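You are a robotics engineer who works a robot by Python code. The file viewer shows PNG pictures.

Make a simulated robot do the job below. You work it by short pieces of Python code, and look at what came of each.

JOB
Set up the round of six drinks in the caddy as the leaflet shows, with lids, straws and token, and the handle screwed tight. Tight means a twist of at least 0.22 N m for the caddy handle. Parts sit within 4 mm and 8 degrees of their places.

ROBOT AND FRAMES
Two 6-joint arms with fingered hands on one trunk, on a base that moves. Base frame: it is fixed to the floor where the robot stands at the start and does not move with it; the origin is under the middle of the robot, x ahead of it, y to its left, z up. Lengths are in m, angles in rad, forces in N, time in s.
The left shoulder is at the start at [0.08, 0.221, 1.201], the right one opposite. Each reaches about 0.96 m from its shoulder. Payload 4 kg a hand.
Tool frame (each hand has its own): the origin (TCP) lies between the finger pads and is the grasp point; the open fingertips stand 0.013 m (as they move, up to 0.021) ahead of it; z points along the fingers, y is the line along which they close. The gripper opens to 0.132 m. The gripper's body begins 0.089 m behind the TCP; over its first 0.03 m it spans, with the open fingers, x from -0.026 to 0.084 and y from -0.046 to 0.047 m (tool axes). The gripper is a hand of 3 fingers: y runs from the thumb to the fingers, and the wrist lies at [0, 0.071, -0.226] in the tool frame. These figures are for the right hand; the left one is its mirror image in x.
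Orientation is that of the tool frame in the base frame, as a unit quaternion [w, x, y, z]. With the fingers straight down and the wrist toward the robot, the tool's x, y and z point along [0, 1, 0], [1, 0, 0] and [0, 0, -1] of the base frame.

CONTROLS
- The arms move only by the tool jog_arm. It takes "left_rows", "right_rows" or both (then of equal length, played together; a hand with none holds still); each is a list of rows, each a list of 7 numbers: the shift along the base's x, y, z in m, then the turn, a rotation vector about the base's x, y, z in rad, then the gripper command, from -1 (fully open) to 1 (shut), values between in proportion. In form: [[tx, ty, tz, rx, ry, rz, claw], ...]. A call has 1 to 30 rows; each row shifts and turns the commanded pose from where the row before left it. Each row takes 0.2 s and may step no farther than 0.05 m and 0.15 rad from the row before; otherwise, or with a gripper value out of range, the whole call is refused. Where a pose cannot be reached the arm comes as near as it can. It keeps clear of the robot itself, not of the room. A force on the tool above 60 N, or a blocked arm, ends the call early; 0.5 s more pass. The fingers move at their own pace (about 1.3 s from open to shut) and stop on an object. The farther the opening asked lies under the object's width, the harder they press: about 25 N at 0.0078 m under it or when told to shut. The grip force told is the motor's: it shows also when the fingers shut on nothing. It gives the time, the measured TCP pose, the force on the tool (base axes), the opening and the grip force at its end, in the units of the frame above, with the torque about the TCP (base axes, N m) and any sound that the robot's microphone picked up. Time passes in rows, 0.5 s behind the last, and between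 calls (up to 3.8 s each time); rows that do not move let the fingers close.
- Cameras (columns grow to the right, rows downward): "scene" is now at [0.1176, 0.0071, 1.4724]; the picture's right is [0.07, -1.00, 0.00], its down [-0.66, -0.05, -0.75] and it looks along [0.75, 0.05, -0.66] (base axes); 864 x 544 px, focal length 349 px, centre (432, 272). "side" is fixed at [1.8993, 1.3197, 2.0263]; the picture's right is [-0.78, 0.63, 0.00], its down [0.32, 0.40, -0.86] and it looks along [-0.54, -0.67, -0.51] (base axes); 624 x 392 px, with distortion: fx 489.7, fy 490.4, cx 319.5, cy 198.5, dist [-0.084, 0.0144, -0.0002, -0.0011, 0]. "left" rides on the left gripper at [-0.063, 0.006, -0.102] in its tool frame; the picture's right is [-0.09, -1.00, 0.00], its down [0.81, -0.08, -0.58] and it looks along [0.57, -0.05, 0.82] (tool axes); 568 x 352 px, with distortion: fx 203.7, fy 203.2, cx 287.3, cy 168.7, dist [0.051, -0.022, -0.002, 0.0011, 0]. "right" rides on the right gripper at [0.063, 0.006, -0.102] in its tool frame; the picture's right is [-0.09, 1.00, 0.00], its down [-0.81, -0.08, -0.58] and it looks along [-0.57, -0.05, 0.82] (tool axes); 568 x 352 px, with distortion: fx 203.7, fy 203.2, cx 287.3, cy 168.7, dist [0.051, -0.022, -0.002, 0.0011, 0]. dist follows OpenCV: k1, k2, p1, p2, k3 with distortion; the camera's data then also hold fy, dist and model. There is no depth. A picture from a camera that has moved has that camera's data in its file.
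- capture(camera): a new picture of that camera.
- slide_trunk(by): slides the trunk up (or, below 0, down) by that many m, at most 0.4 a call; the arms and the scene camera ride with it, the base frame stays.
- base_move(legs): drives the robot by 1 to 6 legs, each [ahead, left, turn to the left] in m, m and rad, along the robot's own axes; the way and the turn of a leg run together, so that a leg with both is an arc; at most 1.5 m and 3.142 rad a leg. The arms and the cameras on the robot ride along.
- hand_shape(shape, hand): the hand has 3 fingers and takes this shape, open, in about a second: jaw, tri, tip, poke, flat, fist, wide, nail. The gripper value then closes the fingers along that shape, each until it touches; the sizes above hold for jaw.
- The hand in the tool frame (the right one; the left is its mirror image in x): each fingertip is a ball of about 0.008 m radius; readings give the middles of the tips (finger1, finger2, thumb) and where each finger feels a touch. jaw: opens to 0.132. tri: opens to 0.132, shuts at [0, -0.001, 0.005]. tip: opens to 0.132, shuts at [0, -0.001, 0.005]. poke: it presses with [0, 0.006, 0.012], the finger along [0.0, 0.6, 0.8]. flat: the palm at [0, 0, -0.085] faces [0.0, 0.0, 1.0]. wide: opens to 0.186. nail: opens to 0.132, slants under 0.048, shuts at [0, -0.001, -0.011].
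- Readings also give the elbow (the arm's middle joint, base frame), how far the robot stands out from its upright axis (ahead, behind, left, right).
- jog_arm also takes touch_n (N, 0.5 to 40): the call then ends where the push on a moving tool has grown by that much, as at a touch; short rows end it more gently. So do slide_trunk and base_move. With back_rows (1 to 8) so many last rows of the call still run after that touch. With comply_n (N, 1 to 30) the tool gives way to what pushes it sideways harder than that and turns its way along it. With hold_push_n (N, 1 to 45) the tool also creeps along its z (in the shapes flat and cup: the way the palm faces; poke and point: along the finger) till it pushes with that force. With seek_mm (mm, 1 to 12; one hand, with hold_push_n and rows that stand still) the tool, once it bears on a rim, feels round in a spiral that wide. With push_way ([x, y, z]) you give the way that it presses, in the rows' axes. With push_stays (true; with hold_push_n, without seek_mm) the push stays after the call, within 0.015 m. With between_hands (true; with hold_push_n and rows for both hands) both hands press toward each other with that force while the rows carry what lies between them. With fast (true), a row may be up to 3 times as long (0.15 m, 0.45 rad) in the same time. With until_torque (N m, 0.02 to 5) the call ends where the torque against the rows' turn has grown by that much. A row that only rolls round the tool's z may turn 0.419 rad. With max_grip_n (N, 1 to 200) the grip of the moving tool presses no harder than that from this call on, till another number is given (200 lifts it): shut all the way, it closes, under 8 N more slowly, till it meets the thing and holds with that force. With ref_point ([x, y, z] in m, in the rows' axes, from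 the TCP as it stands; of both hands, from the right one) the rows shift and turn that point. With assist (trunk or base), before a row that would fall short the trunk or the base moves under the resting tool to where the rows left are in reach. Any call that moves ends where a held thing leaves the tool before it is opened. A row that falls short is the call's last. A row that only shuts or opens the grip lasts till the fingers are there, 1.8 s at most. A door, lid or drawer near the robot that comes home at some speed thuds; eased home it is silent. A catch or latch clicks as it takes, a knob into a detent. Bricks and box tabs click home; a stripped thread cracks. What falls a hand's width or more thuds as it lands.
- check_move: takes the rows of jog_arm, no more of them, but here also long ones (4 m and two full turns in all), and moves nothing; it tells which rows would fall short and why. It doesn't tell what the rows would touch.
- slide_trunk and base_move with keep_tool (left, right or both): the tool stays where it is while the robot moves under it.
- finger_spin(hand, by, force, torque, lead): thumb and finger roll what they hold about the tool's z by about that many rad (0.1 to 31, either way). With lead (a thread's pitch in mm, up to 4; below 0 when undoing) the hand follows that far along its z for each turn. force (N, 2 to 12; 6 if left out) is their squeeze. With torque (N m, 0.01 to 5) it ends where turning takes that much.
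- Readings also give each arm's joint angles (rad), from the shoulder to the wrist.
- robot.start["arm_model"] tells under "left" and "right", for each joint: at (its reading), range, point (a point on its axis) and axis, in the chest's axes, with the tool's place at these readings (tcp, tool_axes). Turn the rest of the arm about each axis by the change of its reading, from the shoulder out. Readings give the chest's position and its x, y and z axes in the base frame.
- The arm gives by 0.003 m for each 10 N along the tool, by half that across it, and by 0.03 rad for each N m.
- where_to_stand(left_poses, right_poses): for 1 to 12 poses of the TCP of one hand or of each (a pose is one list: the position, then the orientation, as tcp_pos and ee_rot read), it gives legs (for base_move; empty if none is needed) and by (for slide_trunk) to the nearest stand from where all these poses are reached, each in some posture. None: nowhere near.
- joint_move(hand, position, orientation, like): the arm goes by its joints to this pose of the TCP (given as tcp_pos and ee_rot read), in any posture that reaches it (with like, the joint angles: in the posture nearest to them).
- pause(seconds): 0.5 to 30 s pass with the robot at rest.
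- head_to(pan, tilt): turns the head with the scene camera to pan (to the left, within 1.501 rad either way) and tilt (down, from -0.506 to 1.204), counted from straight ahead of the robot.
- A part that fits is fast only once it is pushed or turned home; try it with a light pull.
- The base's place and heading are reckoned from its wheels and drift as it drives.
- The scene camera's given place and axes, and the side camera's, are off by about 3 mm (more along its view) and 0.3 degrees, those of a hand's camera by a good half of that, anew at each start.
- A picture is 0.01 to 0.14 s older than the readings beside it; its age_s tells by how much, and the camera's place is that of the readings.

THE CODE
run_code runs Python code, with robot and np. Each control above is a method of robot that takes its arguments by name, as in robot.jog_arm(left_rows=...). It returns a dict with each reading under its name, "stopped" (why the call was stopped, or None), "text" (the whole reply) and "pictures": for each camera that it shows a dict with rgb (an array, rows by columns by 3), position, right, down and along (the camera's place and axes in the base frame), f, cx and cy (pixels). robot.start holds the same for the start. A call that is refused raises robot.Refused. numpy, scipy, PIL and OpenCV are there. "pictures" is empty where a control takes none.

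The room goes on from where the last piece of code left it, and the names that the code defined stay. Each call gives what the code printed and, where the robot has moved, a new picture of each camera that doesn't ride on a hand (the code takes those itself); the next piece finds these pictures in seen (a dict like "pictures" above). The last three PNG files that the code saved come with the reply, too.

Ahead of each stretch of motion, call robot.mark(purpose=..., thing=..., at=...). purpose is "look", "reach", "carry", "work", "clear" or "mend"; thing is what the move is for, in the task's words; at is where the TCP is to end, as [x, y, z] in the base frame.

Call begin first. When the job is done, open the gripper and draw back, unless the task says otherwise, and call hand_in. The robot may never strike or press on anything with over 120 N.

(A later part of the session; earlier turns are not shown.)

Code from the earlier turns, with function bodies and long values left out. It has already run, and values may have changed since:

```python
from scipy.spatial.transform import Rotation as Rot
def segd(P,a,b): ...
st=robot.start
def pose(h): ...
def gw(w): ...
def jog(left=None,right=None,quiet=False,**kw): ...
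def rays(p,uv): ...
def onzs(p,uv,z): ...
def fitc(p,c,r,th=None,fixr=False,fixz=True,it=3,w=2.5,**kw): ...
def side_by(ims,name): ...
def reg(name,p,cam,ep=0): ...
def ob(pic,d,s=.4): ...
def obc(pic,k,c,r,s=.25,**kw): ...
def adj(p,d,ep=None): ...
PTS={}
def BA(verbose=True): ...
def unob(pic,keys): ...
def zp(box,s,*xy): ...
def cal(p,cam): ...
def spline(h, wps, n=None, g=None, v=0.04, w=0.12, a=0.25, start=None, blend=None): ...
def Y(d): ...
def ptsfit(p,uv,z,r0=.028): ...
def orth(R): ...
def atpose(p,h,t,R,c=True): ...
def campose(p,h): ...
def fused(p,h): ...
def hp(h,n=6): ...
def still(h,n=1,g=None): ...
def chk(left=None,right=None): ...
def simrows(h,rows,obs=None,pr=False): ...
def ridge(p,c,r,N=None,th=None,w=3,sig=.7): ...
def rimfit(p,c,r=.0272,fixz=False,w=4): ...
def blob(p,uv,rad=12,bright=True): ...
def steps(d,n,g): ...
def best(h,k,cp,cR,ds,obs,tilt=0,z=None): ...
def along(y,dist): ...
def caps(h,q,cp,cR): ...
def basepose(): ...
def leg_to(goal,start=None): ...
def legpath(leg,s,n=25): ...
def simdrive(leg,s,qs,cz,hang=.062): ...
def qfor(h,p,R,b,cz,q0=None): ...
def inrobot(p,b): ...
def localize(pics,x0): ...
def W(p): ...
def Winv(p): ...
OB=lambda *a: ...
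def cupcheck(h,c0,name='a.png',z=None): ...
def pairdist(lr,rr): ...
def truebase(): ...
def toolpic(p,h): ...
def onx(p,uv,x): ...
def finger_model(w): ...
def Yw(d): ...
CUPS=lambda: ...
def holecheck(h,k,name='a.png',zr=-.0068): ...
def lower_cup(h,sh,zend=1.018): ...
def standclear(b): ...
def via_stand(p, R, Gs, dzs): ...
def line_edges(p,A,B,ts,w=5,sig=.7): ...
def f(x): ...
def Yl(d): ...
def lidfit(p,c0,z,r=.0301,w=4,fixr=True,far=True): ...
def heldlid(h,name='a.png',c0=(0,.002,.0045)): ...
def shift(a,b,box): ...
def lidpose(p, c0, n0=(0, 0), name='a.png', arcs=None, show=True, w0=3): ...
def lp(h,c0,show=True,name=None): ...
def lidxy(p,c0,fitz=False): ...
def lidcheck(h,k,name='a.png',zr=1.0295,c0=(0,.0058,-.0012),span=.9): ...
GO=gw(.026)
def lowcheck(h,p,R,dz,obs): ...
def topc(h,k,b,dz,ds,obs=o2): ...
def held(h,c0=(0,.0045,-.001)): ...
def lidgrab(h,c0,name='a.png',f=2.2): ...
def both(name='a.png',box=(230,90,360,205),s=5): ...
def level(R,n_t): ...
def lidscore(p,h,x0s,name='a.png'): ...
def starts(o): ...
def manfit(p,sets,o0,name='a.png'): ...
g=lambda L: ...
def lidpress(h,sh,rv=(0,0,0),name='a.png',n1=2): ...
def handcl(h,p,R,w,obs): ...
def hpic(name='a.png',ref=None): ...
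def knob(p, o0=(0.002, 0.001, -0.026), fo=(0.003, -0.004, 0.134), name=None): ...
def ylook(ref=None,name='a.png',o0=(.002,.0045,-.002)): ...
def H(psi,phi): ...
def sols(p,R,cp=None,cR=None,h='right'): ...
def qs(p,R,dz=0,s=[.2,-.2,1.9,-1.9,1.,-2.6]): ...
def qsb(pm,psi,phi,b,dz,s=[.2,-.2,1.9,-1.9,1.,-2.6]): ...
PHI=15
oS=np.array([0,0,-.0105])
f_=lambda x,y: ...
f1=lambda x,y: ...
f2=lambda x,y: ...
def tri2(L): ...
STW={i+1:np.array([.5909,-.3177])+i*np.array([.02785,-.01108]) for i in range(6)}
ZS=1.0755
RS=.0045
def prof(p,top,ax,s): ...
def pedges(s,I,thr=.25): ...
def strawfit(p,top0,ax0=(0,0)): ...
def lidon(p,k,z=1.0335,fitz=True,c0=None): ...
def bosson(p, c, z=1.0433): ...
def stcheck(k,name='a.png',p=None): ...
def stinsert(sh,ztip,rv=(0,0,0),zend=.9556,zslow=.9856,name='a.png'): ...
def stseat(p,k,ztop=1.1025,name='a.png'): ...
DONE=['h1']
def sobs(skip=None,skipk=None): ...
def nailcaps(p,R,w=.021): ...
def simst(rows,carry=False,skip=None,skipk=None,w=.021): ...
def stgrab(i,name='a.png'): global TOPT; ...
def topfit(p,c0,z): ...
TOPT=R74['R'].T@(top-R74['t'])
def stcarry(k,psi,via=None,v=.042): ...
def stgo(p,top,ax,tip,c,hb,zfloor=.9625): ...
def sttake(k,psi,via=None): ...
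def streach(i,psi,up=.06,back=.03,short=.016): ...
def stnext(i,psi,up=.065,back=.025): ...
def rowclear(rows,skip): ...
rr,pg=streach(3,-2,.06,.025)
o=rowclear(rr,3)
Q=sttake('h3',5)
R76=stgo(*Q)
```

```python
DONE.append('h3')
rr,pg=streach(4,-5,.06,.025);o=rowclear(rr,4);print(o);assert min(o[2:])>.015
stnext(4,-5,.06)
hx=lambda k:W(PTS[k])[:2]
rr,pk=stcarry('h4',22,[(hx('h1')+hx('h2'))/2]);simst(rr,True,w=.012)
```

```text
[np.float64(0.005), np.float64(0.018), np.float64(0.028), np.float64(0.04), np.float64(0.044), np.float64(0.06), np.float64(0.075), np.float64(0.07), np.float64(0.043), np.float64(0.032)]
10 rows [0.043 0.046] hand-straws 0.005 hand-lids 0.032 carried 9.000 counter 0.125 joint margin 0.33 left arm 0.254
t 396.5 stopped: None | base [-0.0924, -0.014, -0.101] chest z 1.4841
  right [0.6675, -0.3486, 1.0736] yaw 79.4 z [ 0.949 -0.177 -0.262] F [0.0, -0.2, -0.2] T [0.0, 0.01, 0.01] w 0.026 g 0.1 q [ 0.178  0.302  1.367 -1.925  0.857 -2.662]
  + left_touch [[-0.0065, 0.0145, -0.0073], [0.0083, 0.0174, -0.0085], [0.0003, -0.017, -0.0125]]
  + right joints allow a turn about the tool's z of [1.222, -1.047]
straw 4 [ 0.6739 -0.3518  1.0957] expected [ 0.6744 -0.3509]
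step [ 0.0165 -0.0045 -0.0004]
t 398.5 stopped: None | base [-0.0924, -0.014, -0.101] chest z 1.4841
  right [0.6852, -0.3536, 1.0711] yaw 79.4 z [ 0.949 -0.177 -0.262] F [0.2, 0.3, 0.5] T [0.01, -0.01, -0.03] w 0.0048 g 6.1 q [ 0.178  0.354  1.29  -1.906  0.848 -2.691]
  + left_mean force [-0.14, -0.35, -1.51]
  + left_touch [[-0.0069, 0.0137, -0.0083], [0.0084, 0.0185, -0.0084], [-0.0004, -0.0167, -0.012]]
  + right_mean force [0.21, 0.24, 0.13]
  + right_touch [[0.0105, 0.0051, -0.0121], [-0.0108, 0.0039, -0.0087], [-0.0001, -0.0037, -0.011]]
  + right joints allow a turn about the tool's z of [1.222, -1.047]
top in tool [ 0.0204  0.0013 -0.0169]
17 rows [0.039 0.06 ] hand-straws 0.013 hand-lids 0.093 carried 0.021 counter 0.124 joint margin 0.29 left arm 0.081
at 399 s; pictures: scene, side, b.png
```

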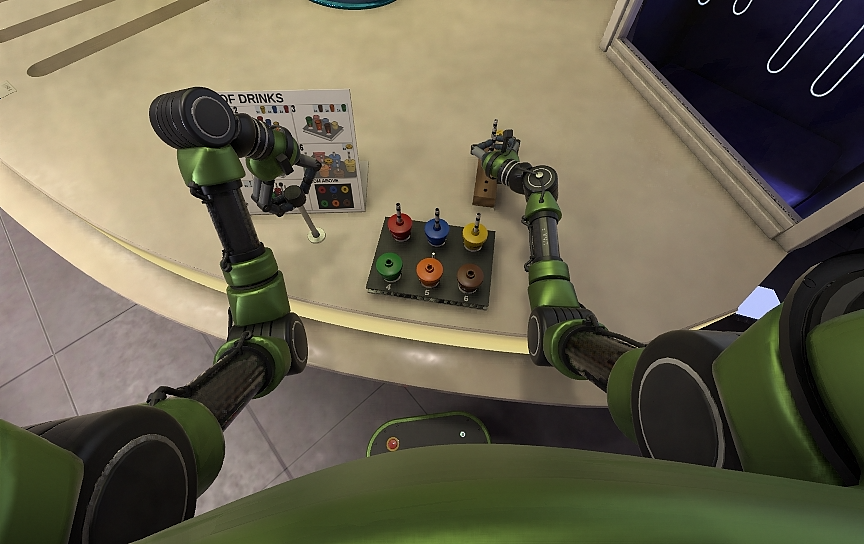

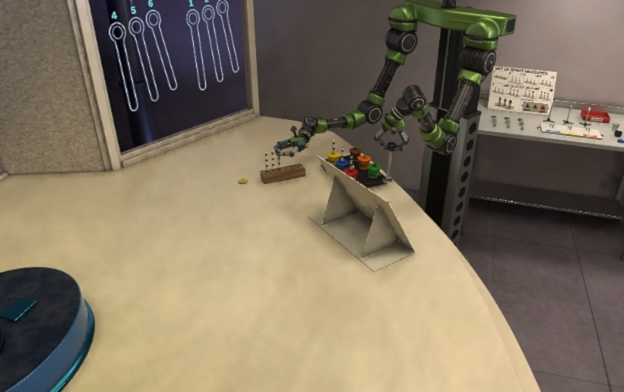

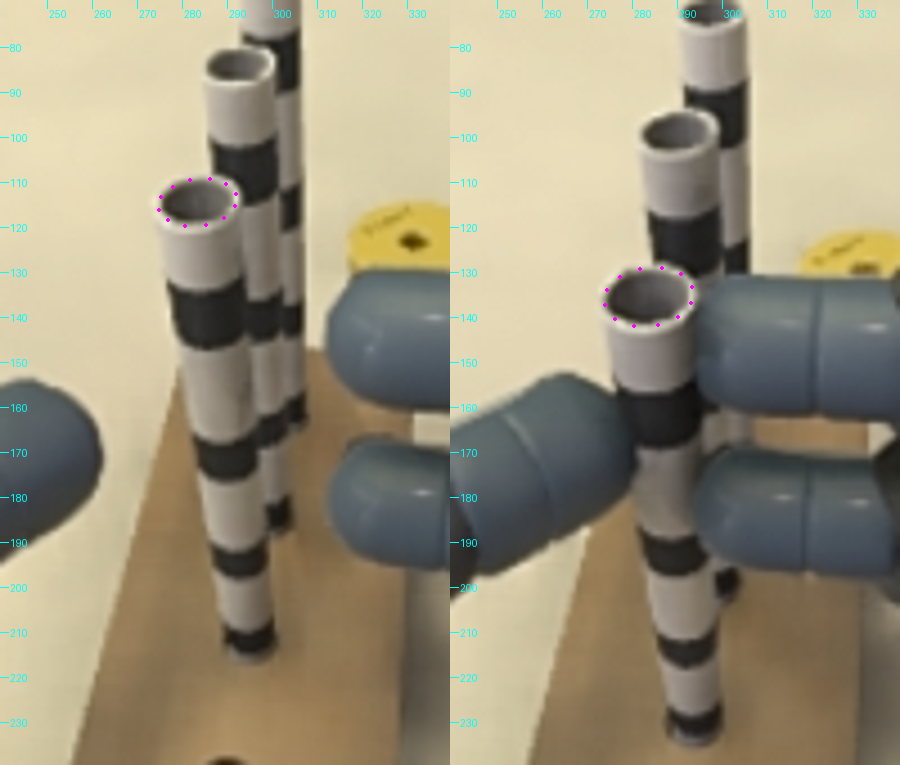

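```python
def gapclear(rows):
    p,R=pose('right');so=np.array([hx(k) for k in DONE]);m=9
    for r in rows:
        for _ in range(5):
            p=p+np.array(r[:3])/5;R=Rot.from_rotvec(np.array(r[3:6])/5).as_matrix()@R;m=min(m,np.linalg.norm(so-(p+R@TOPT)[:2],axis=1).min()-2*RS)
    return m
g_=gapclear(rr);print(g_);assert g_>.024
Q=sttake('h4',22,[(hx('h1')+hx('h2'))/2])
```

```text
0.029841689280862026
17 rows [0.039 0.06 ] hand-straws 0.013 hand-lids 0.093 carried 0.021 counter 0.124 joint margin 0.29 left arm 0.081
t 402.3 stopped: None | base [-0.0924, -0.014, -0.101] chest z 1.4848
  right [0.4054, -0.0205, 1.1735] yaw 106.0 z [ 0.929  0.266 -0.258] F [0.8, 0.0, 0.8] T [0.02, -0.02, 0.0] w 0.0054 g 6.3 q [-0.461 -0.25   2.29  -2.316  0.909 -2.138]
  + left_touch [[-0.0063, 0.014, -0.0078], [0.0084, 0.0181, -0.0083], [-0.0003, -0.0163, -0.0121]]
  + right_touch [[0.0115, 0.0047, -0.0119], [-0.0119, 0.0042, -0.0085], [-0.0004, -0.0039, -0.0106]]
  + right joints allow a turn about the tool's z of [0.873, -0.873]
top [ 0.3936 -0.0249  1.1974] axis [ 0.0021  0.0012 -1.    ] tip [ 0.3939 -0.0248  1.0574] 0.58
lid [ 0.3963 -0.0238  1.0335] 0.42 [18, 18] free z [ 0.3973 -0.0243  1.0291] boss [ 0.3963 -0.0245  1.0433] map [ 0.3994 -0.0229] shift [0.0024 0.0009] [0.0024 0.0003]
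at 402 s; pictures: scene, side, a.png
```

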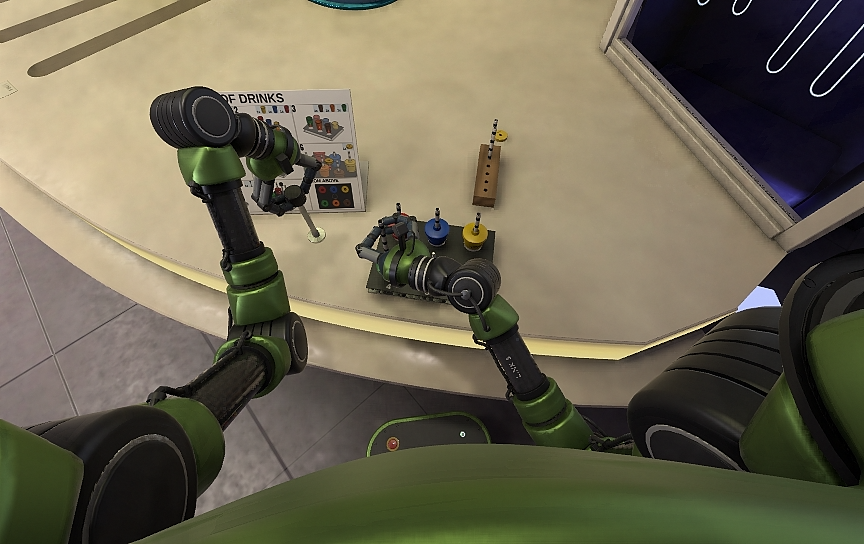

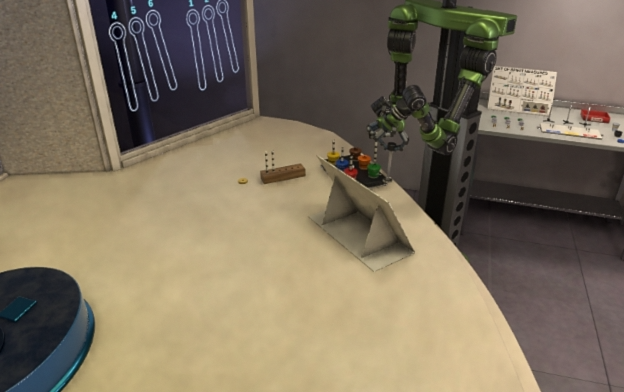

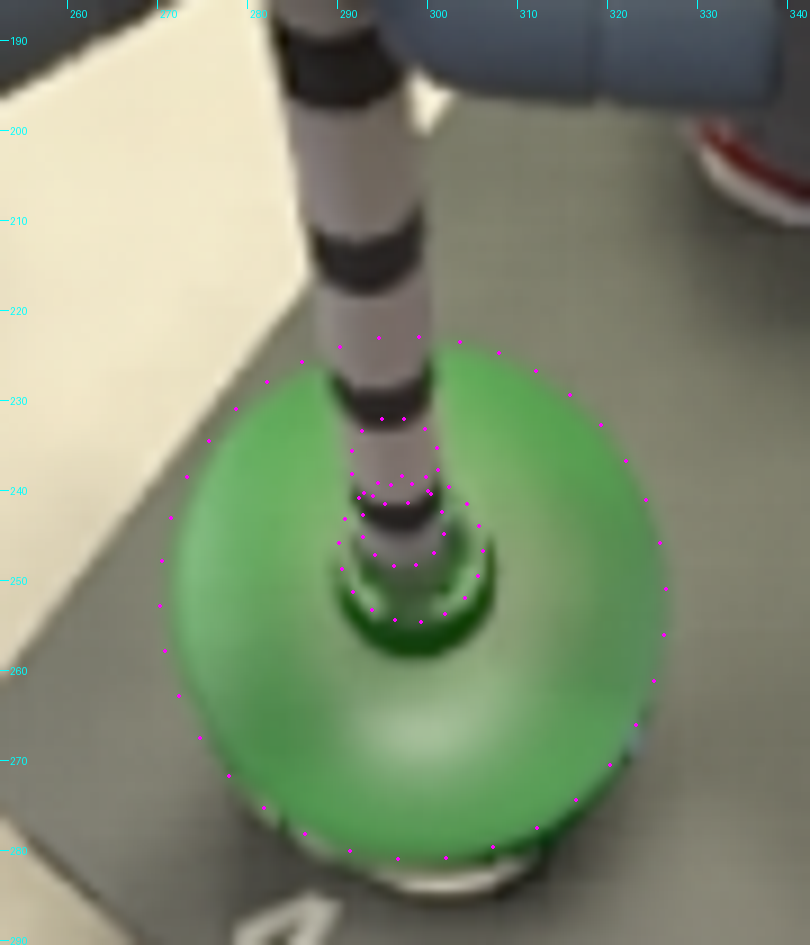

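```python
R77=stgo(*Q);stseat(R77,'h4',name='b.png');
```

```text
rv [-0.001   0.0018  0.    ] shift [0.0026 0.0006]
t 408.0 stopped: stopped in row 15 (right hand): the force on the tool changed by as much as was asked; the commanded pose now lies on the row's line, as far along as the tool got | base [-0.0924, -0.014, -0.101] chest z 1.4848
  right [0.4104, -0.0199, 1.0778] yaw 106.2 z [ 0.928  0.27  -0.257] F [-0.3, -0.3, 1.4] T [0.0, 0.0, 0.03] w 0.0053 g 5.9 q [-0.454 -0.295  2.044 -2.089  0.744 -2.463]
  + left_touch [[-0.0076, 0.013, -0.0082], [0.0081, 0.0183, -0.008], [0.0002, -0.0171, -0.0123]]
  + right_touch [[0.0112, 0.0053, -0.0118], [-0.0135, 0.0032, -0.0086], [0.0002, -0.0055, -0.0106]]
  + right joints allow a turn about the tool's z of [0.873, -0.873]
  + stopped in row 15 (right hand) the force on the tool changed by as much as was asked; the commanded pose now lies on the row's line, as far along as the tool got
tip z by the arm 0.9619 heard None
top [ 0.4    -0.0246  1.1025] (held: [ 0.3997 -0.0249  1.1021] ) lid [ 0.3976 -0.0243  1.0335] free [ 0.3981 -0.024   1.0313] top-lid [ 0.0024 -0.0003]
at 408 s; pictures: scene, side, a.png, b.png
```

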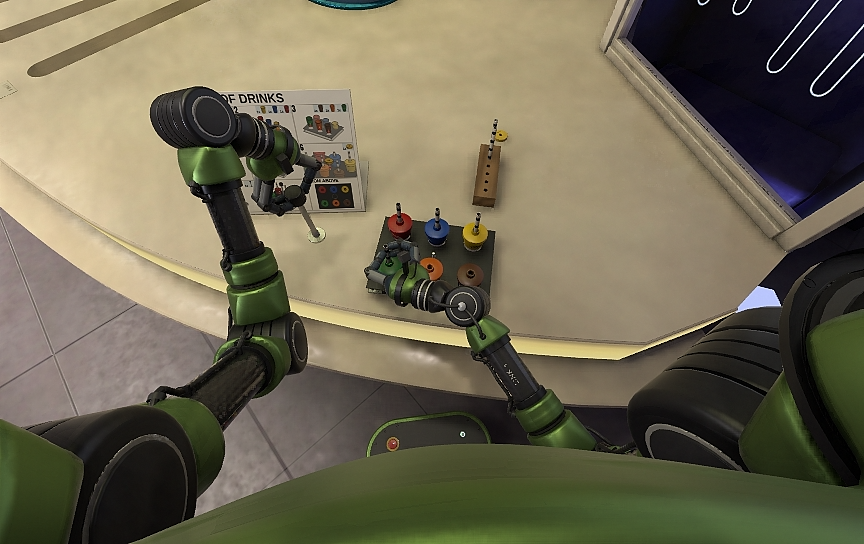

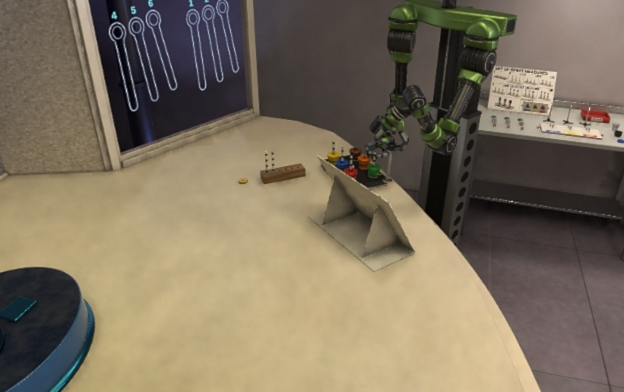

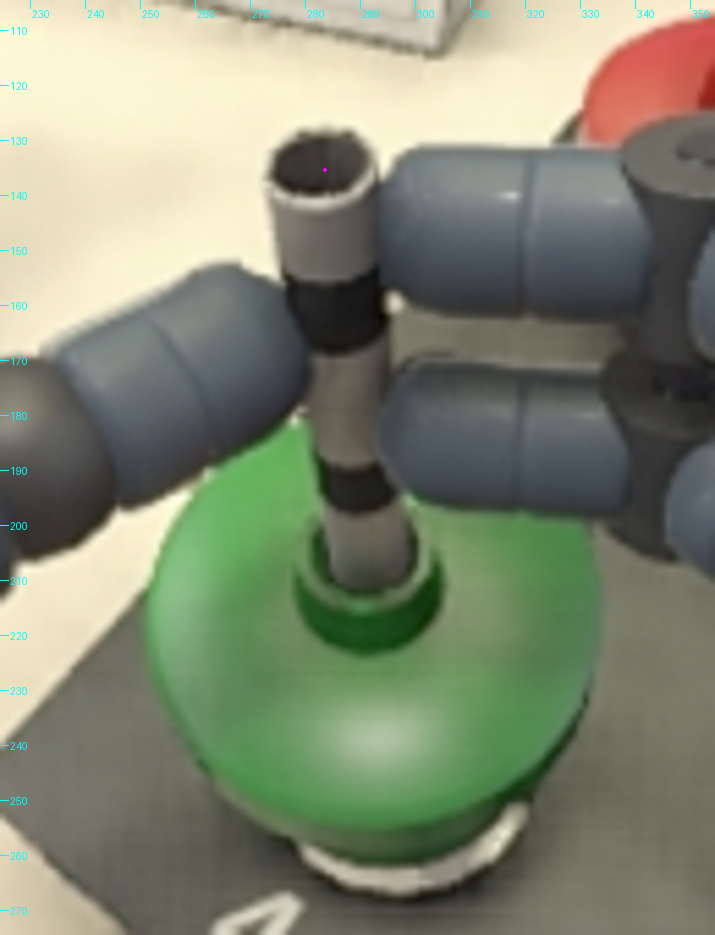

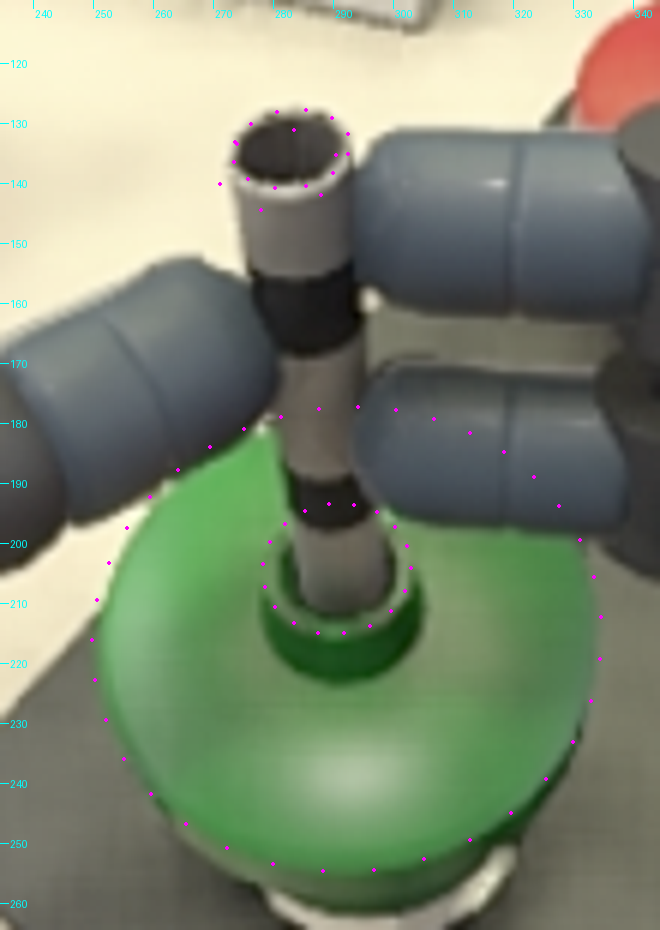

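```python
DONE.append('h4')
rr,pg=streach(5,-8,.066,.022);o=np.array(rowclear(rr,5));print(o);assert min(o[2:])>.015
stnext(5,-8,.066,.022)
via=[(hx('h3')+hx('h2'))/2]
rr,pk=stcarry('h5',20,via);g_=gapclear(rr);print(g_);assert g_>.024
Q=sttake('h5',20,via)
```

```text
[0.007 0.01  0.025 0.034 0.039 0.023 0.029 0.035 0.041 0.059 0.087 0.102 0.081 0.059 0.041 0.033]
16 rows [0.043 0.063] hand-straws 0.007 hand-lids 0.028 carried 9.000 counter 0.124 joint margin 0.31 left arm 0.102
t 413.1 stopped: None | base [-0.0924, -0.014, -0.101] chest z 1.4851
  right [0.6955, -0.361, 1.0749] yaw 76.4 z [ 0.939 -0.227 -0.259] F [-0.3, 0.4, -0.7] T [-0.03, 0.03, -0.02] w 0.0259 g 0.0 q [ 0.166  0.377  1.258 -1.918  0.784 -2.676]
  + left_touch [[-0.0075, 0.0143, -0.0079], [0.0078, 0.0182, -0.0071], [0.0003, -0.0175, -0.0113]]
  + right joints allow a turn about the tool's z of [0.873, -1.047]
straw 5 [ 0.7012 -0.3626  1.0957] expected [ 0.7023 -0.362 ]
step [ 0.0167 -0.004  -0.0016]
t 415.3 stopped: None | base [-0.0924, -0.014, -0.101] chest z 1.4851
  right [0.7125, -0.3653, 1.0723] yaw 76.4 z [ 0.939 -0.227 -0.259] F [-0.2, -0.9, 0.2] T [-0.02, -0.02, 0.01] w 0.0056 g 5.8 q [ 0.164  0.431  1.169 -1.885  0.771 -2.719]
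  + left_mean force [-0.02, 0.03, -1.39]
  + left_touch [[-0.0067, 0.0137, -0.0078], [0.0083, 0.0184, -0.0087], [0.0001, -0.0172, -0.0123]]
  + right_mean force [-0.3, 0.05, -0.03]
  + right_touch [[0.0105, 0.0054, -0.0116], [-0.0114, 0.005, -0.007], [-0.0008, -0.0046, -0.011]]
  + right joints allow a turn about the tool's z of [0.873, -1.047]
top in tool [ 0.02    0.001  -0.0156]
0.03335682486312029
17 rows [0.039 0.063] hand-straws 0.014 hand-lids 0.102 carried 0.020 counter 0.128 joint margin 0.16 left arm 0.17
t 419.2 stopped: None | base [-0.0924, -0.014, -0.101] chest z 1.4843
  right [0.3729, -0.1068, 1.1728] yaw 104.3 z [ 0.936  0.238 -0.258] F [0.7, -0.4, -0.4] T [-0.01, 0.03, -0.01] w 0.0054 g 6.4 q [-0.168 -0.412  2.403 -2.082  1.072 -2.347]
  + left_touch [[-0.0067, 0.0137, -0.008], [0.0071, 0.0179, -0.0077], [-0.0002, -0.0173, -0.0122]]
  + right_touch [[0.0118, 0.0044, -0.0119], [-0.0131, 0.0038, -0.007], [-0.0001, -0.005, -0.0106]]
  + right joints allow a turn about the tool's z of [1.047, -1.047]
top [ 0.3617 -0.1102  1.1955] axis [-0.0033 -0.0027 -1.    ] tip [ 0.3612 -0.1106  1.0555] 0.57
lid [ 0.3631 -0.1111  1.0335] 0.28 [21, 17] free z [ 0.3649 -0.1114  1.0272] boss [ 0.3624 -0.1119  1.0433] map [ 0.3645 -0.1078] shift [ 0.0019 -0.0005] [ 0.0012 -0.0013]
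at 419 s; pictures: scene, side, b.png, a.png
```

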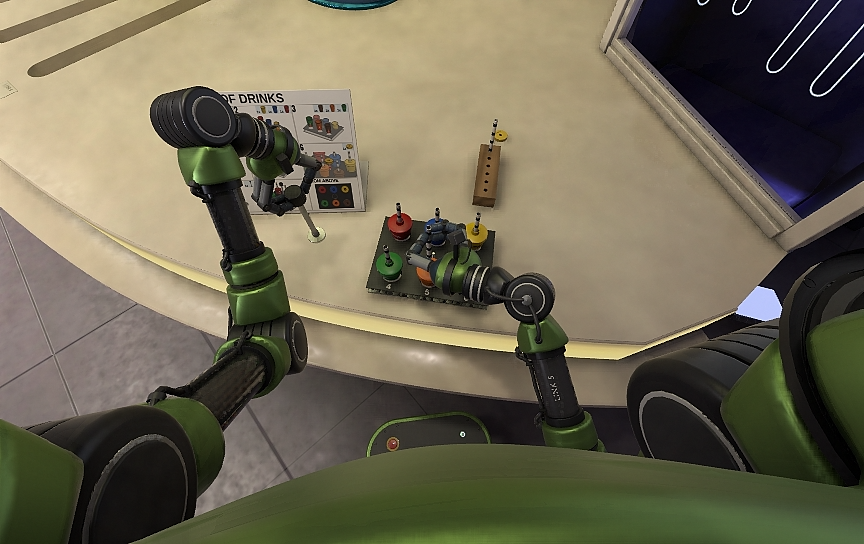

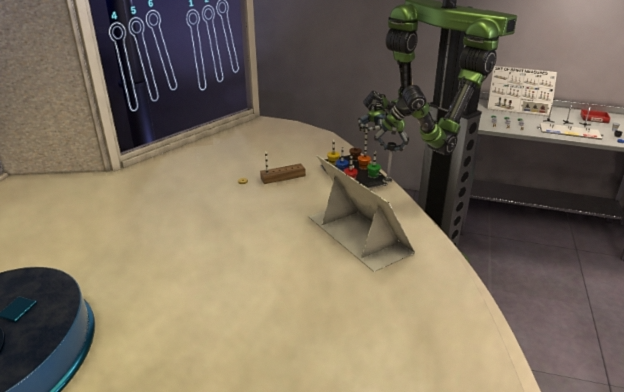

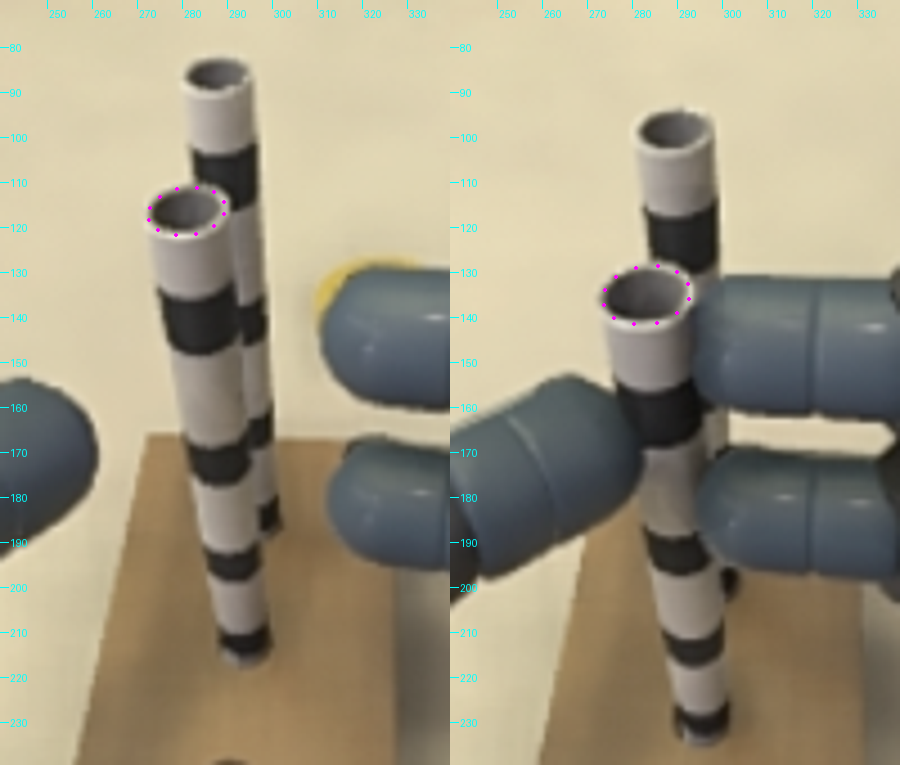

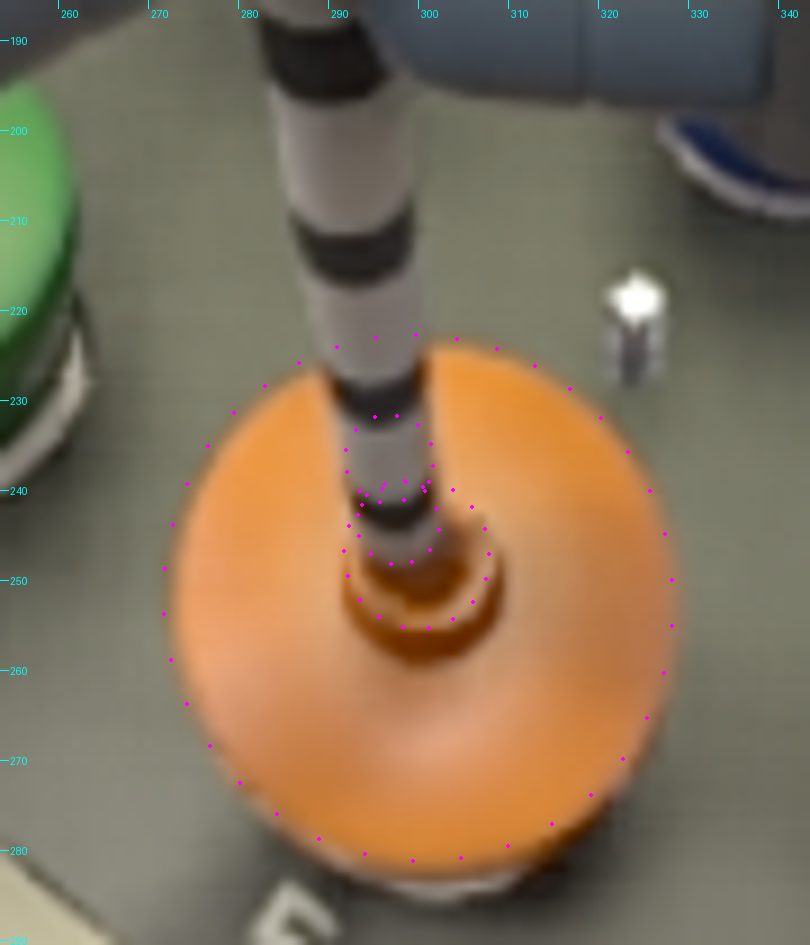

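```python
simst(steps([0,0,-.096],4,1.),w=.021)
R78=stgo(*Q);stseat(R78,'h5',name='b.png');
```

```text
4 rows [0.024 0.   ] hand-straws 0.065 hand-lids 0.025 carried 9.000 counter 0.158 joint margin 0.20 left arm 0.173
rv [ 0.0023 -0.0028  0.    ] shift [ 0.0011 -0.0012]
t 425.0 stopped: stopped in row 15 (right hand): the force on the tool changed by as much as was asked; the commanded pose now lies on the row's line, as far along as the tool got | base [-0.0924, -0.014, -0.101] chest z 1.4843
  right [0.3739, -0.1066, 1.0779] yaw 104.3 z [ 0.936  0.239 -0.259] F [0.3, 0.5, -0.1] T [0.02, 0.02, -0.02] w 0.0054 g 5.7 q [-0.162 -0.456  2.155 -1.913  0.955 -2.663]
  + left_touch [[-0.0069, 0.0138, -0.009], [0.0085, 0.0184, -0.0084], [0.0002, -0.0172, -0.0126]]
  + right_touch [[0.011, 0.005, -0.0109], [-0.0126, 0.0045, -0.0042], [0.0007, -0.0046, -0.0105]]
  + right joints allow a turn about the tool's z of [1.047, -1.047]
  + stopped in row 15 (right hand) the force on the tool changed by as much as was asked; the commanded pose now lies on the row's line, as far along as the tool got
tip z by the arm 0.9613 heard None
top [ 0.3651 -0.1095  1.1025] (held: [ 0.3629 -0.111   1.1019] ) lid [ 0.3624 -0.1115  1.0335] free [ 0.3631 -0.1114  1.0313] top-lid [0.0027 0.002 ]
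at 425 s; pictures: scene, side, a.png, b.png
```

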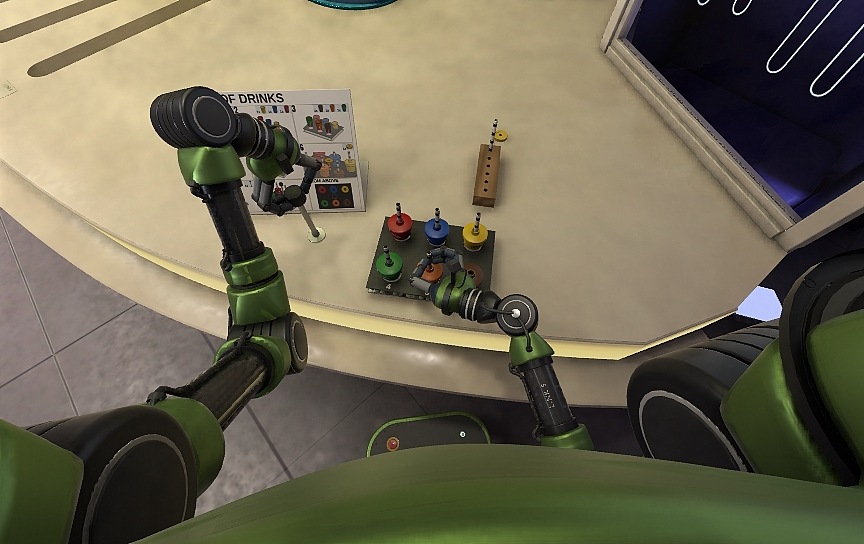

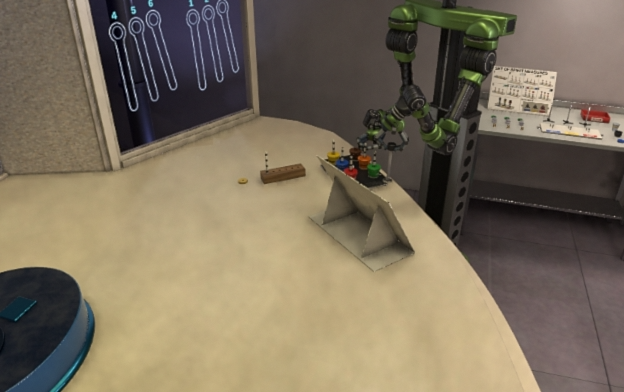

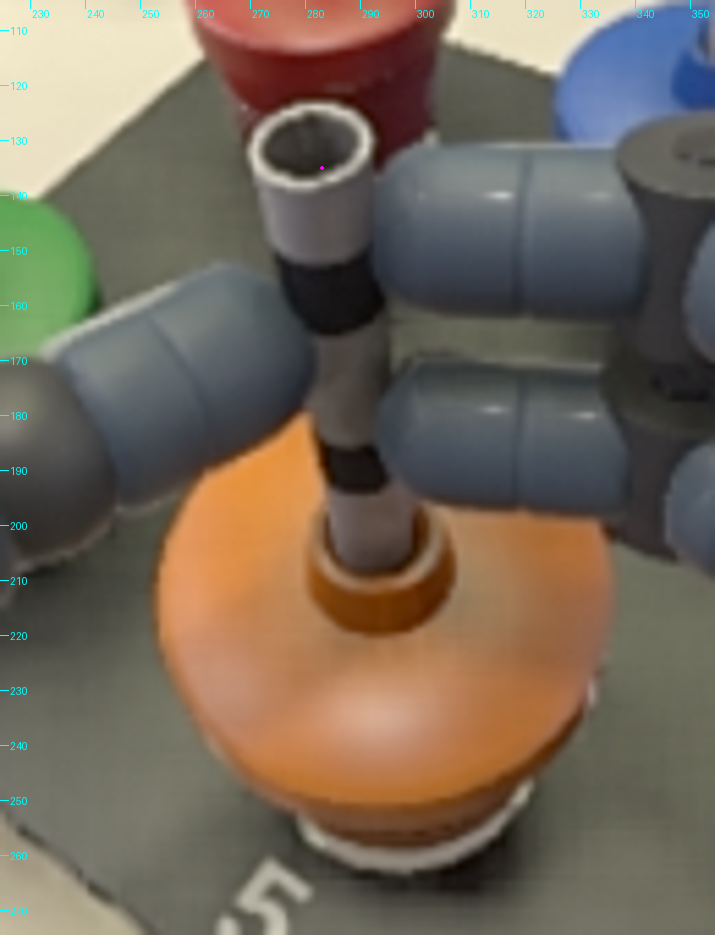

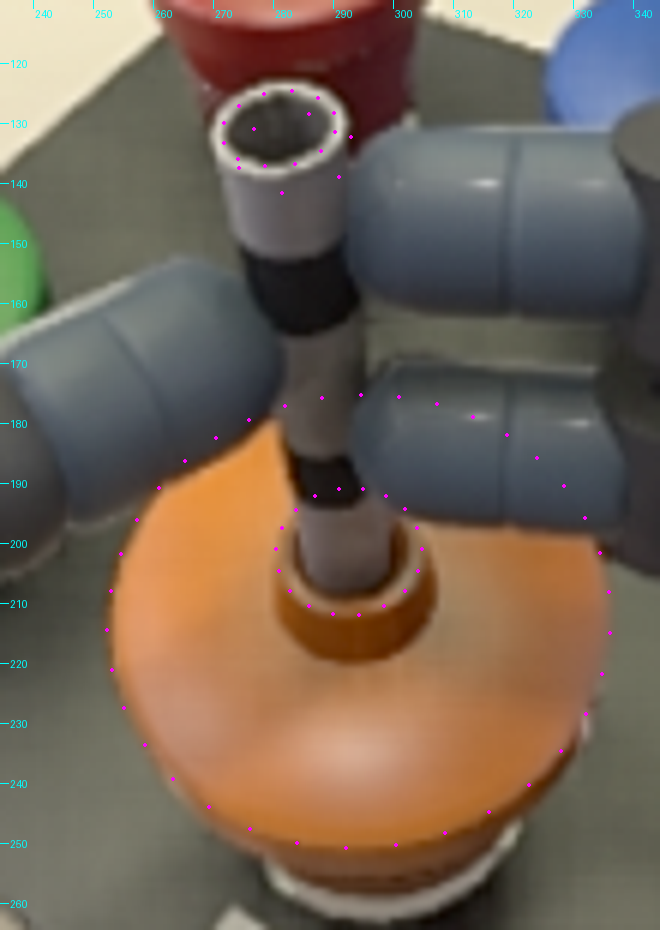

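```python
DONE.append('h5')
rr,pg=streach(6,-12,.066,.022);o=np.array(rowclear(rr,6));print(o);assert min(o[2:])>.015
stnext(6,-12,.066,.022)
via=[hx('h3')+[-.03,-.045]]
rr,pk=stcarry('h6',23,via);g_=gapclear(rr);print(g_);assert g_>.024
Q=sttake('h6',23,via)
```

```text
[0.007 0.01  0.026 0.033 0.038 0.02  0.034 0.04  0.051 0.075 0.105 0.127 0.15  0.174 0.193 0.201]
16 rows [0.042 0.068] hand-straws 0.006 hand-lids 0.029 carried 9.000 counter 0.125 joint margin 0.24 left arm 0.185
t 430.0 stopped: None | base [-0.0924, -0.014, -0.101] chest z 1.4848
  right [0.7253, -0.3724, 1.0716] yaw 72.5 z [ 0.921 -0.292 -0.258] F [-0.8, 0.7, 0.2] T [0.01, -0.02, 0.01] w 0.0256 g 0.1 q [ 0.141  0.463  1.122 -1.908  0.679 -2.702]
  + left_touch [[-0.0071, 0.0135, -0.0078], [0.0073, 0.018, -0.0072], [0.0008, -0.0168, -0.0121]]
  + right joints allow a turn about the tool's z of [0.524, -1.047]
straw 6 [ 0.7292 -0.3741  1.0957] expected [ 0.7301 -0.3731]
step [ 0.0146 -0.005   0.0011]
t 432.0 stopped: None | base [-0.0924, -0.014, -0.101] chest z 1.4848
  right [0.7395, -0.3773, 1.0734] yaw 72.5 z [ 0.921 -0.292 -0.259] F [-0.5, 0.7, 0.9] T [0.02, 0.0, -0.01] w 0.0051 g 5.9 q [ 0.145  0.515  1.042 -1.876  0.674 -2.742]
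  + left_mean force [0.2, 0.09, -1.35]
  + left_touch [[-0.0078, 0.0136, -0.0079], [0.0072, 0.0181, -0.008], [0.0003, -0.0175, -0.012]]
  + right_mean force [0.05, 0.1, 0.32]
  + right_touch [[0.011, 0.0049, -0.0122], [-0.0107, 0.0047, -0.0081], [0.0009, -0.0054, -0.0112]]
  + right joints allow a turn about the tool's z of [0.524, -1.047]
top in tool [ 0.019   0.001  -0.0151]
0.03917109949246281
18 rows [0.039 0.069] hand-straws 0.077 hand-lids 0.102 carried 0.040 counter 0.131 joint margin 0.13 left arm 0.259
right hand would fall short: row 17, 18 (row 17: the arm would meet the robot's body; short by 0.011 m and 0.0 rad; the last pose is in reach with the trunk moved by -0.05 m; with assist the robot looks for a place from which the rows are in reach)
right fingertips at the last pose, as now bent (base frame): [[0.331, -0.204, 1.19], [0.325, -0.205, 1.166], [0.32, -0.184, 1.178]]
Traceback (most recent call last):
  File "code171", line 6, in <module>
    Q=sttake('h6',23,via)
  File "code163", line 11, in sttake
    rr,pk=stcarry(k,psi,via);m=simst(rr,True,w=.012);assert chk(None,rr) and m[0]>.008 and m[2]>.015
                                                            ^^^^^^^^^^^^^^^^^^^^^^^^^^^^^^^^^^^^^^^^
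AssertionError
at 432 s; pictures: scene, side, b.png
```

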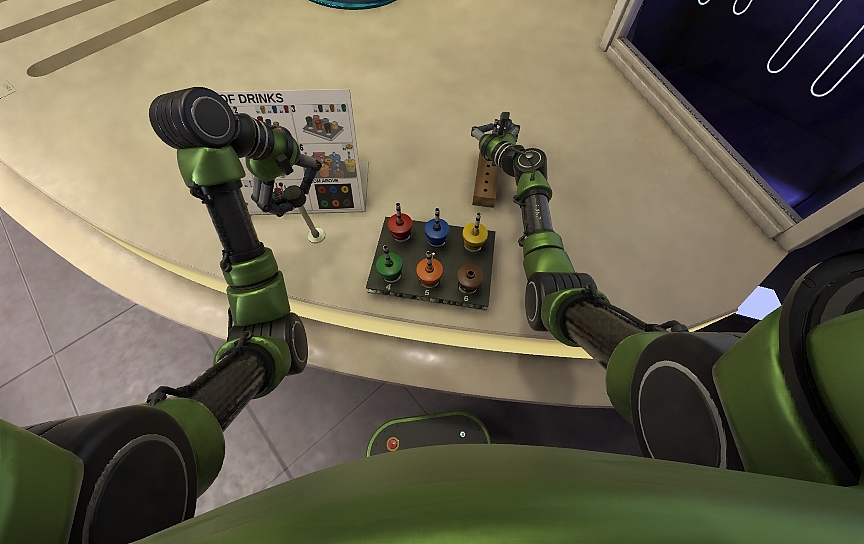

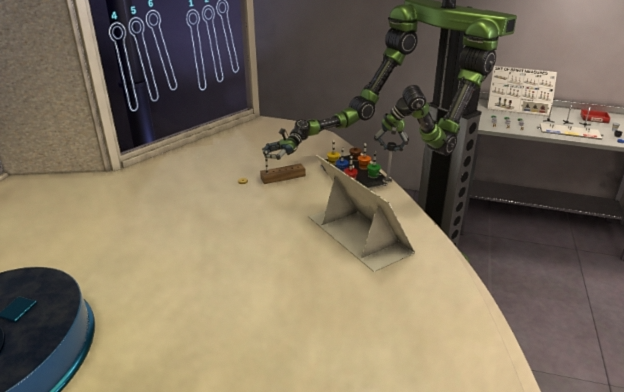

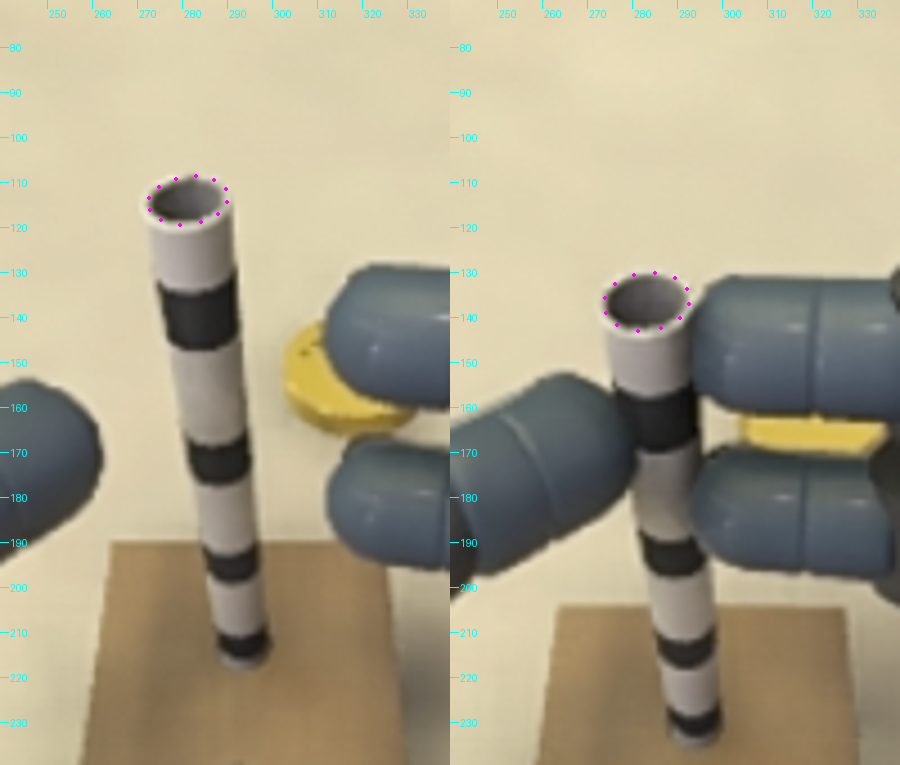

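```python
for psi in(28,32,36,40):
    rr,pk=stcarry('h6',psi,via);full=rr+steps([0,0,-.102],4,1.);print(psi,end=' ');simst(full,w=.012);print(chk(None,full))
```

```text
28 22 rows [0.039 0.079] hand-straws 0.074 hand-lids 0.016 carried 9.000 counter 0.131 joint margin 0.14 left arm 0.257
right hand would fall short: row 19, 20, 21, 22 (row 19: the arm would meet the robot's body; short by 0.024 m and 0.0 rad; the last pose is in reach with the trunk moved by 0.1 m; with assist the robot looks for a place from which the rows are in reach)
right fingertips at the last pose, as now bent (base frame): [[0.332, -0.204, 1.088], [0.326, -0.205, 1.064], [0.319, -0.184, 1.076]]
False
32 22 rows [0.039 0.087] hand-straws 0.074 hand-lids 0.016 carried 9.000 counter 0.131 joint margin 0.14 left arm 0.255
right hand would fall short: row 21, 22 (row 21: the arm would meet the robot's body; short by 0.01 m and 0.0 rad; the last pose is in reach with the trunk moved by -0.05 m; with assist the robot looks for a place from which the rows are in reach)
right fingertips at the last pose, as now bent (base frame): [[0.332, -0.204, 1.088], [0.326, -0.205, 1.064], [0.319, -0.185, 1.076]]
False
36 22 rows [0.039 0.095] hand-straws 0.075 hand-lids 0.016 carried 9.000 counter 0.131 joint margin 0.13 left arm 0.253
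True
40 22 rows [0.039 0.103] hand-straws 0.076 hand-lids 0.016 carried 9.000 counter 0.131 joint margin 0.06 left arm 0.252
True
at 432 s; pictures: scene, side
```

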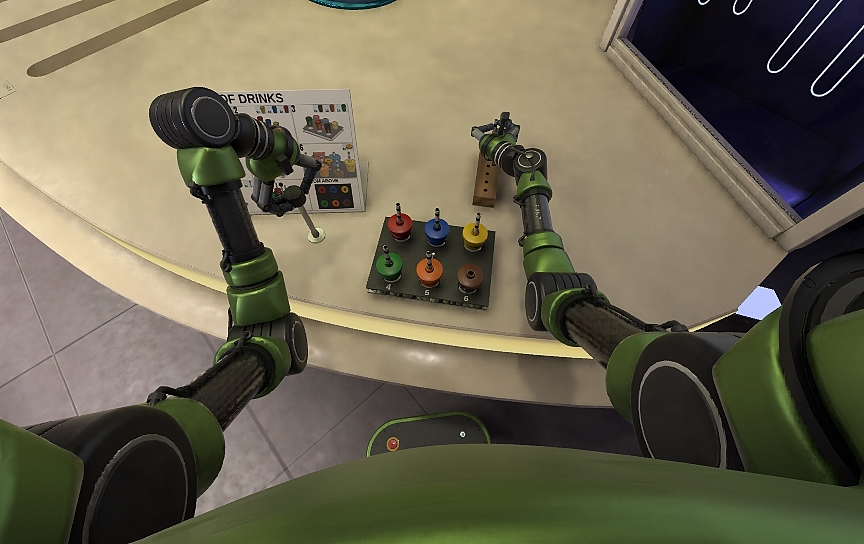

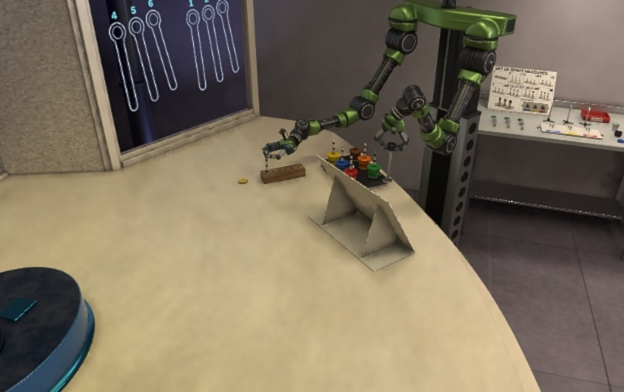

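```python
Q=sttake('h6',38,via)
```

```text
18 rows [0.039 0.099] hand-straws 0.076 hand-lids 0.102 carried 0.040 counter 0.131 joint margin 0.09 left arm 0.253
t 436.2 stopped: None | base [-0.0924, -0.014, -0.101] chest z 1.4842
  right [0.3342, -0.1887, 1.1755] yaw 122.0 z [ 0.819  0.513 -0.256] F [-0.8, -0.6, -1.1] T [0.02, -0.02, 0.02] w 0.0043 g 6.5 q [ 0.408 -0.29   2.323 -1.656  1.845 -2.541]
  + left_touch [[-0.0066, 0.0144, -0.008], [0.0078, 0.0178, -0.0079], [-0.0002, -0.0164, -0.0124]]
  + right_touch [[0.011, 0.0054, -0.0111], [-0.0119, 0.0044, -0.005], [0.0004, -0.0042, -0.0086]]
  + right joints allow a turn about the tool's z of [0.698, -0.524]
top [ 0.3269 -0.1941  1.1978] axis [-0.0086  0.0038 -1.    ] tip [ 0.3257 -0.1936  1.0578] 0.59
lid [ 0.328  -0.1971  1.0335] 0.26 [11, 22] free z [ 0.3312 -0.1959  1.0257] boss [ 0.3286 -0.1967  1.0433] map [ 0.3293 -0.1929] shift [ 0.0023 -0.0036] [ 0.0029 -0.0031]
at 436 s; pictures: scene, side, a.png
```

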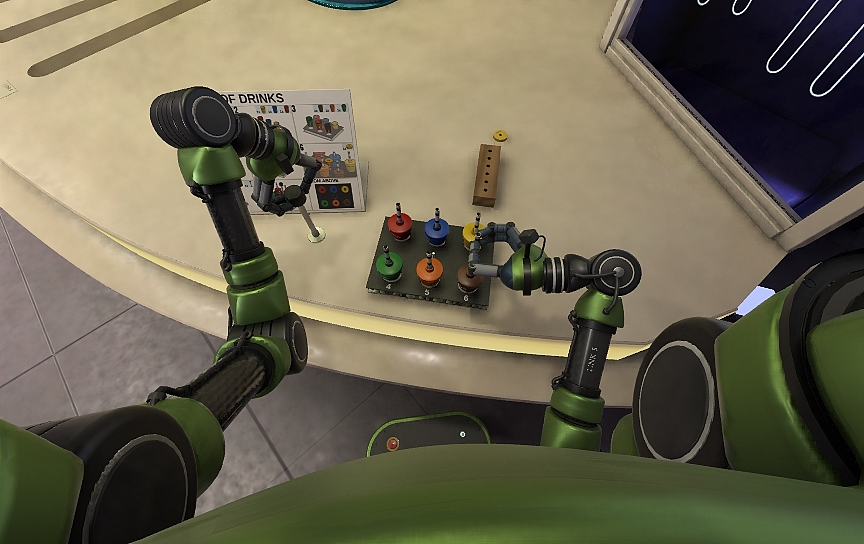

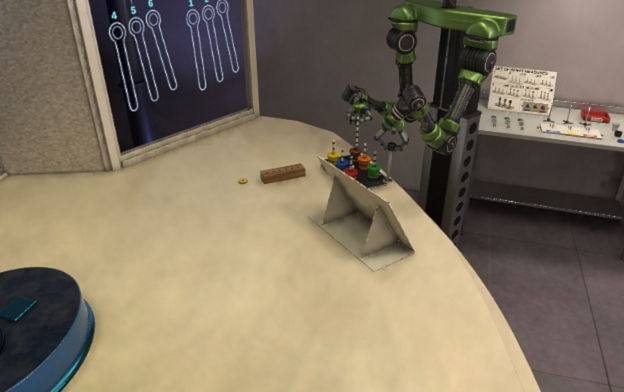

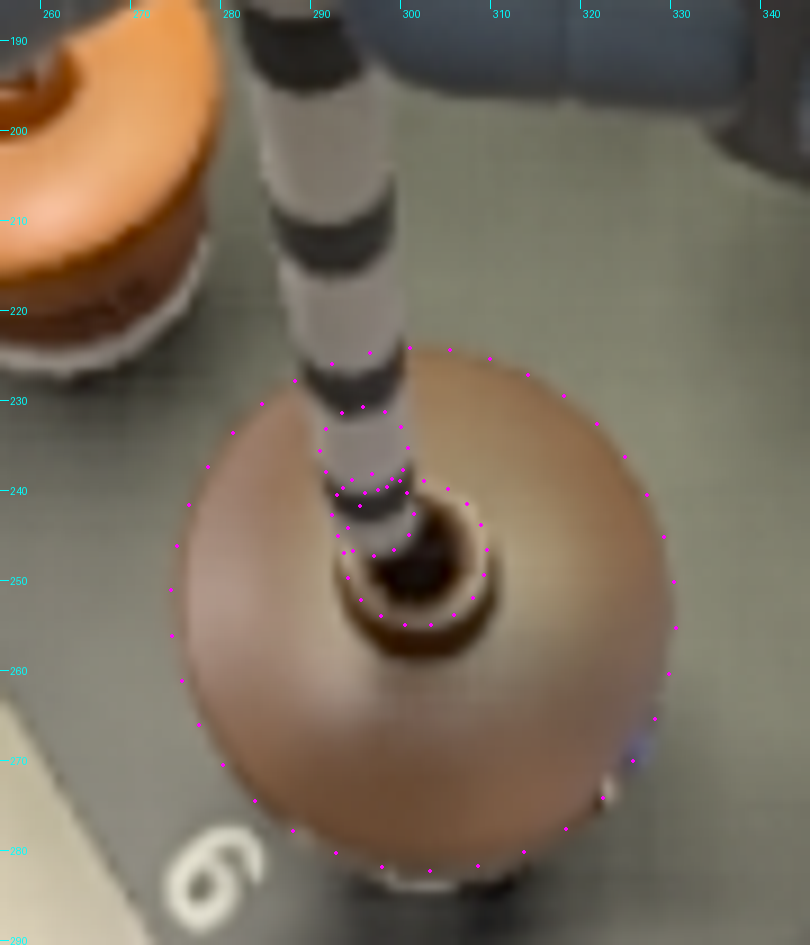

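```python
assert chk(None,[[.002,-.003,-.005,-.003,-.007,0,1.]]+steps([0,0,-.096],4,1.))
R79=stgo(*Q);stseat(R79,'h6',name='b.png');
```

```text
rv [-0.0032 -0.0073 -0.    ] shift [ 0.0018 -0.0029]
t 441.7 stopped: stopped in row 14 (right hand): the force on the tool changed by as much as was asked; the commanded pose now lies on the row's line, as far along as the tool got | base [-0.0924, -0.014, -0.101] chest z 1.4841
  right [0.3362, -0.1918, 1.0795] yaw 121.9 z [ 0.821  0.512 -0.253] F [-0.1, -0.3, -1.0] T [-0.01, 0.0, 0.0] w 0.0043 g 5.5 q [ 0.41  -0.34   2.077 -1.733  1.808 -2.854]
  + left_touch [[-0.0075, 0.0141, -0.0083], [0.0082, 0.018, -0.0086], [-0.0009, -0.0164, -0.011]]
  + right_touch [[0.0124, 0.0038, -0.0091], [-0.0123, 0.0048, -0.0044], [0.0013, -0.0048, -0.0076]]
  + right joints allow a turn about the tool's z of [0.698, -0.175]
  + stopped in row 14 (right hand) the force on the tool changed by as much as was asked; the commanded pose now lies on the row's line, as far along as the tool got
tip z by the arm 0.9618 heard None
top [ 0.3301 -0.1953  1.1025] (held: [ 0.3275 -0.1978  1.1017] ) lid [ 0.3278 -0.1976  1.0335] free [ 0.328  -0.1976  1.0325] top-lid [0.0024 0.0023]
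at 442 s; pictures: scene, side, a.png, b.png
```

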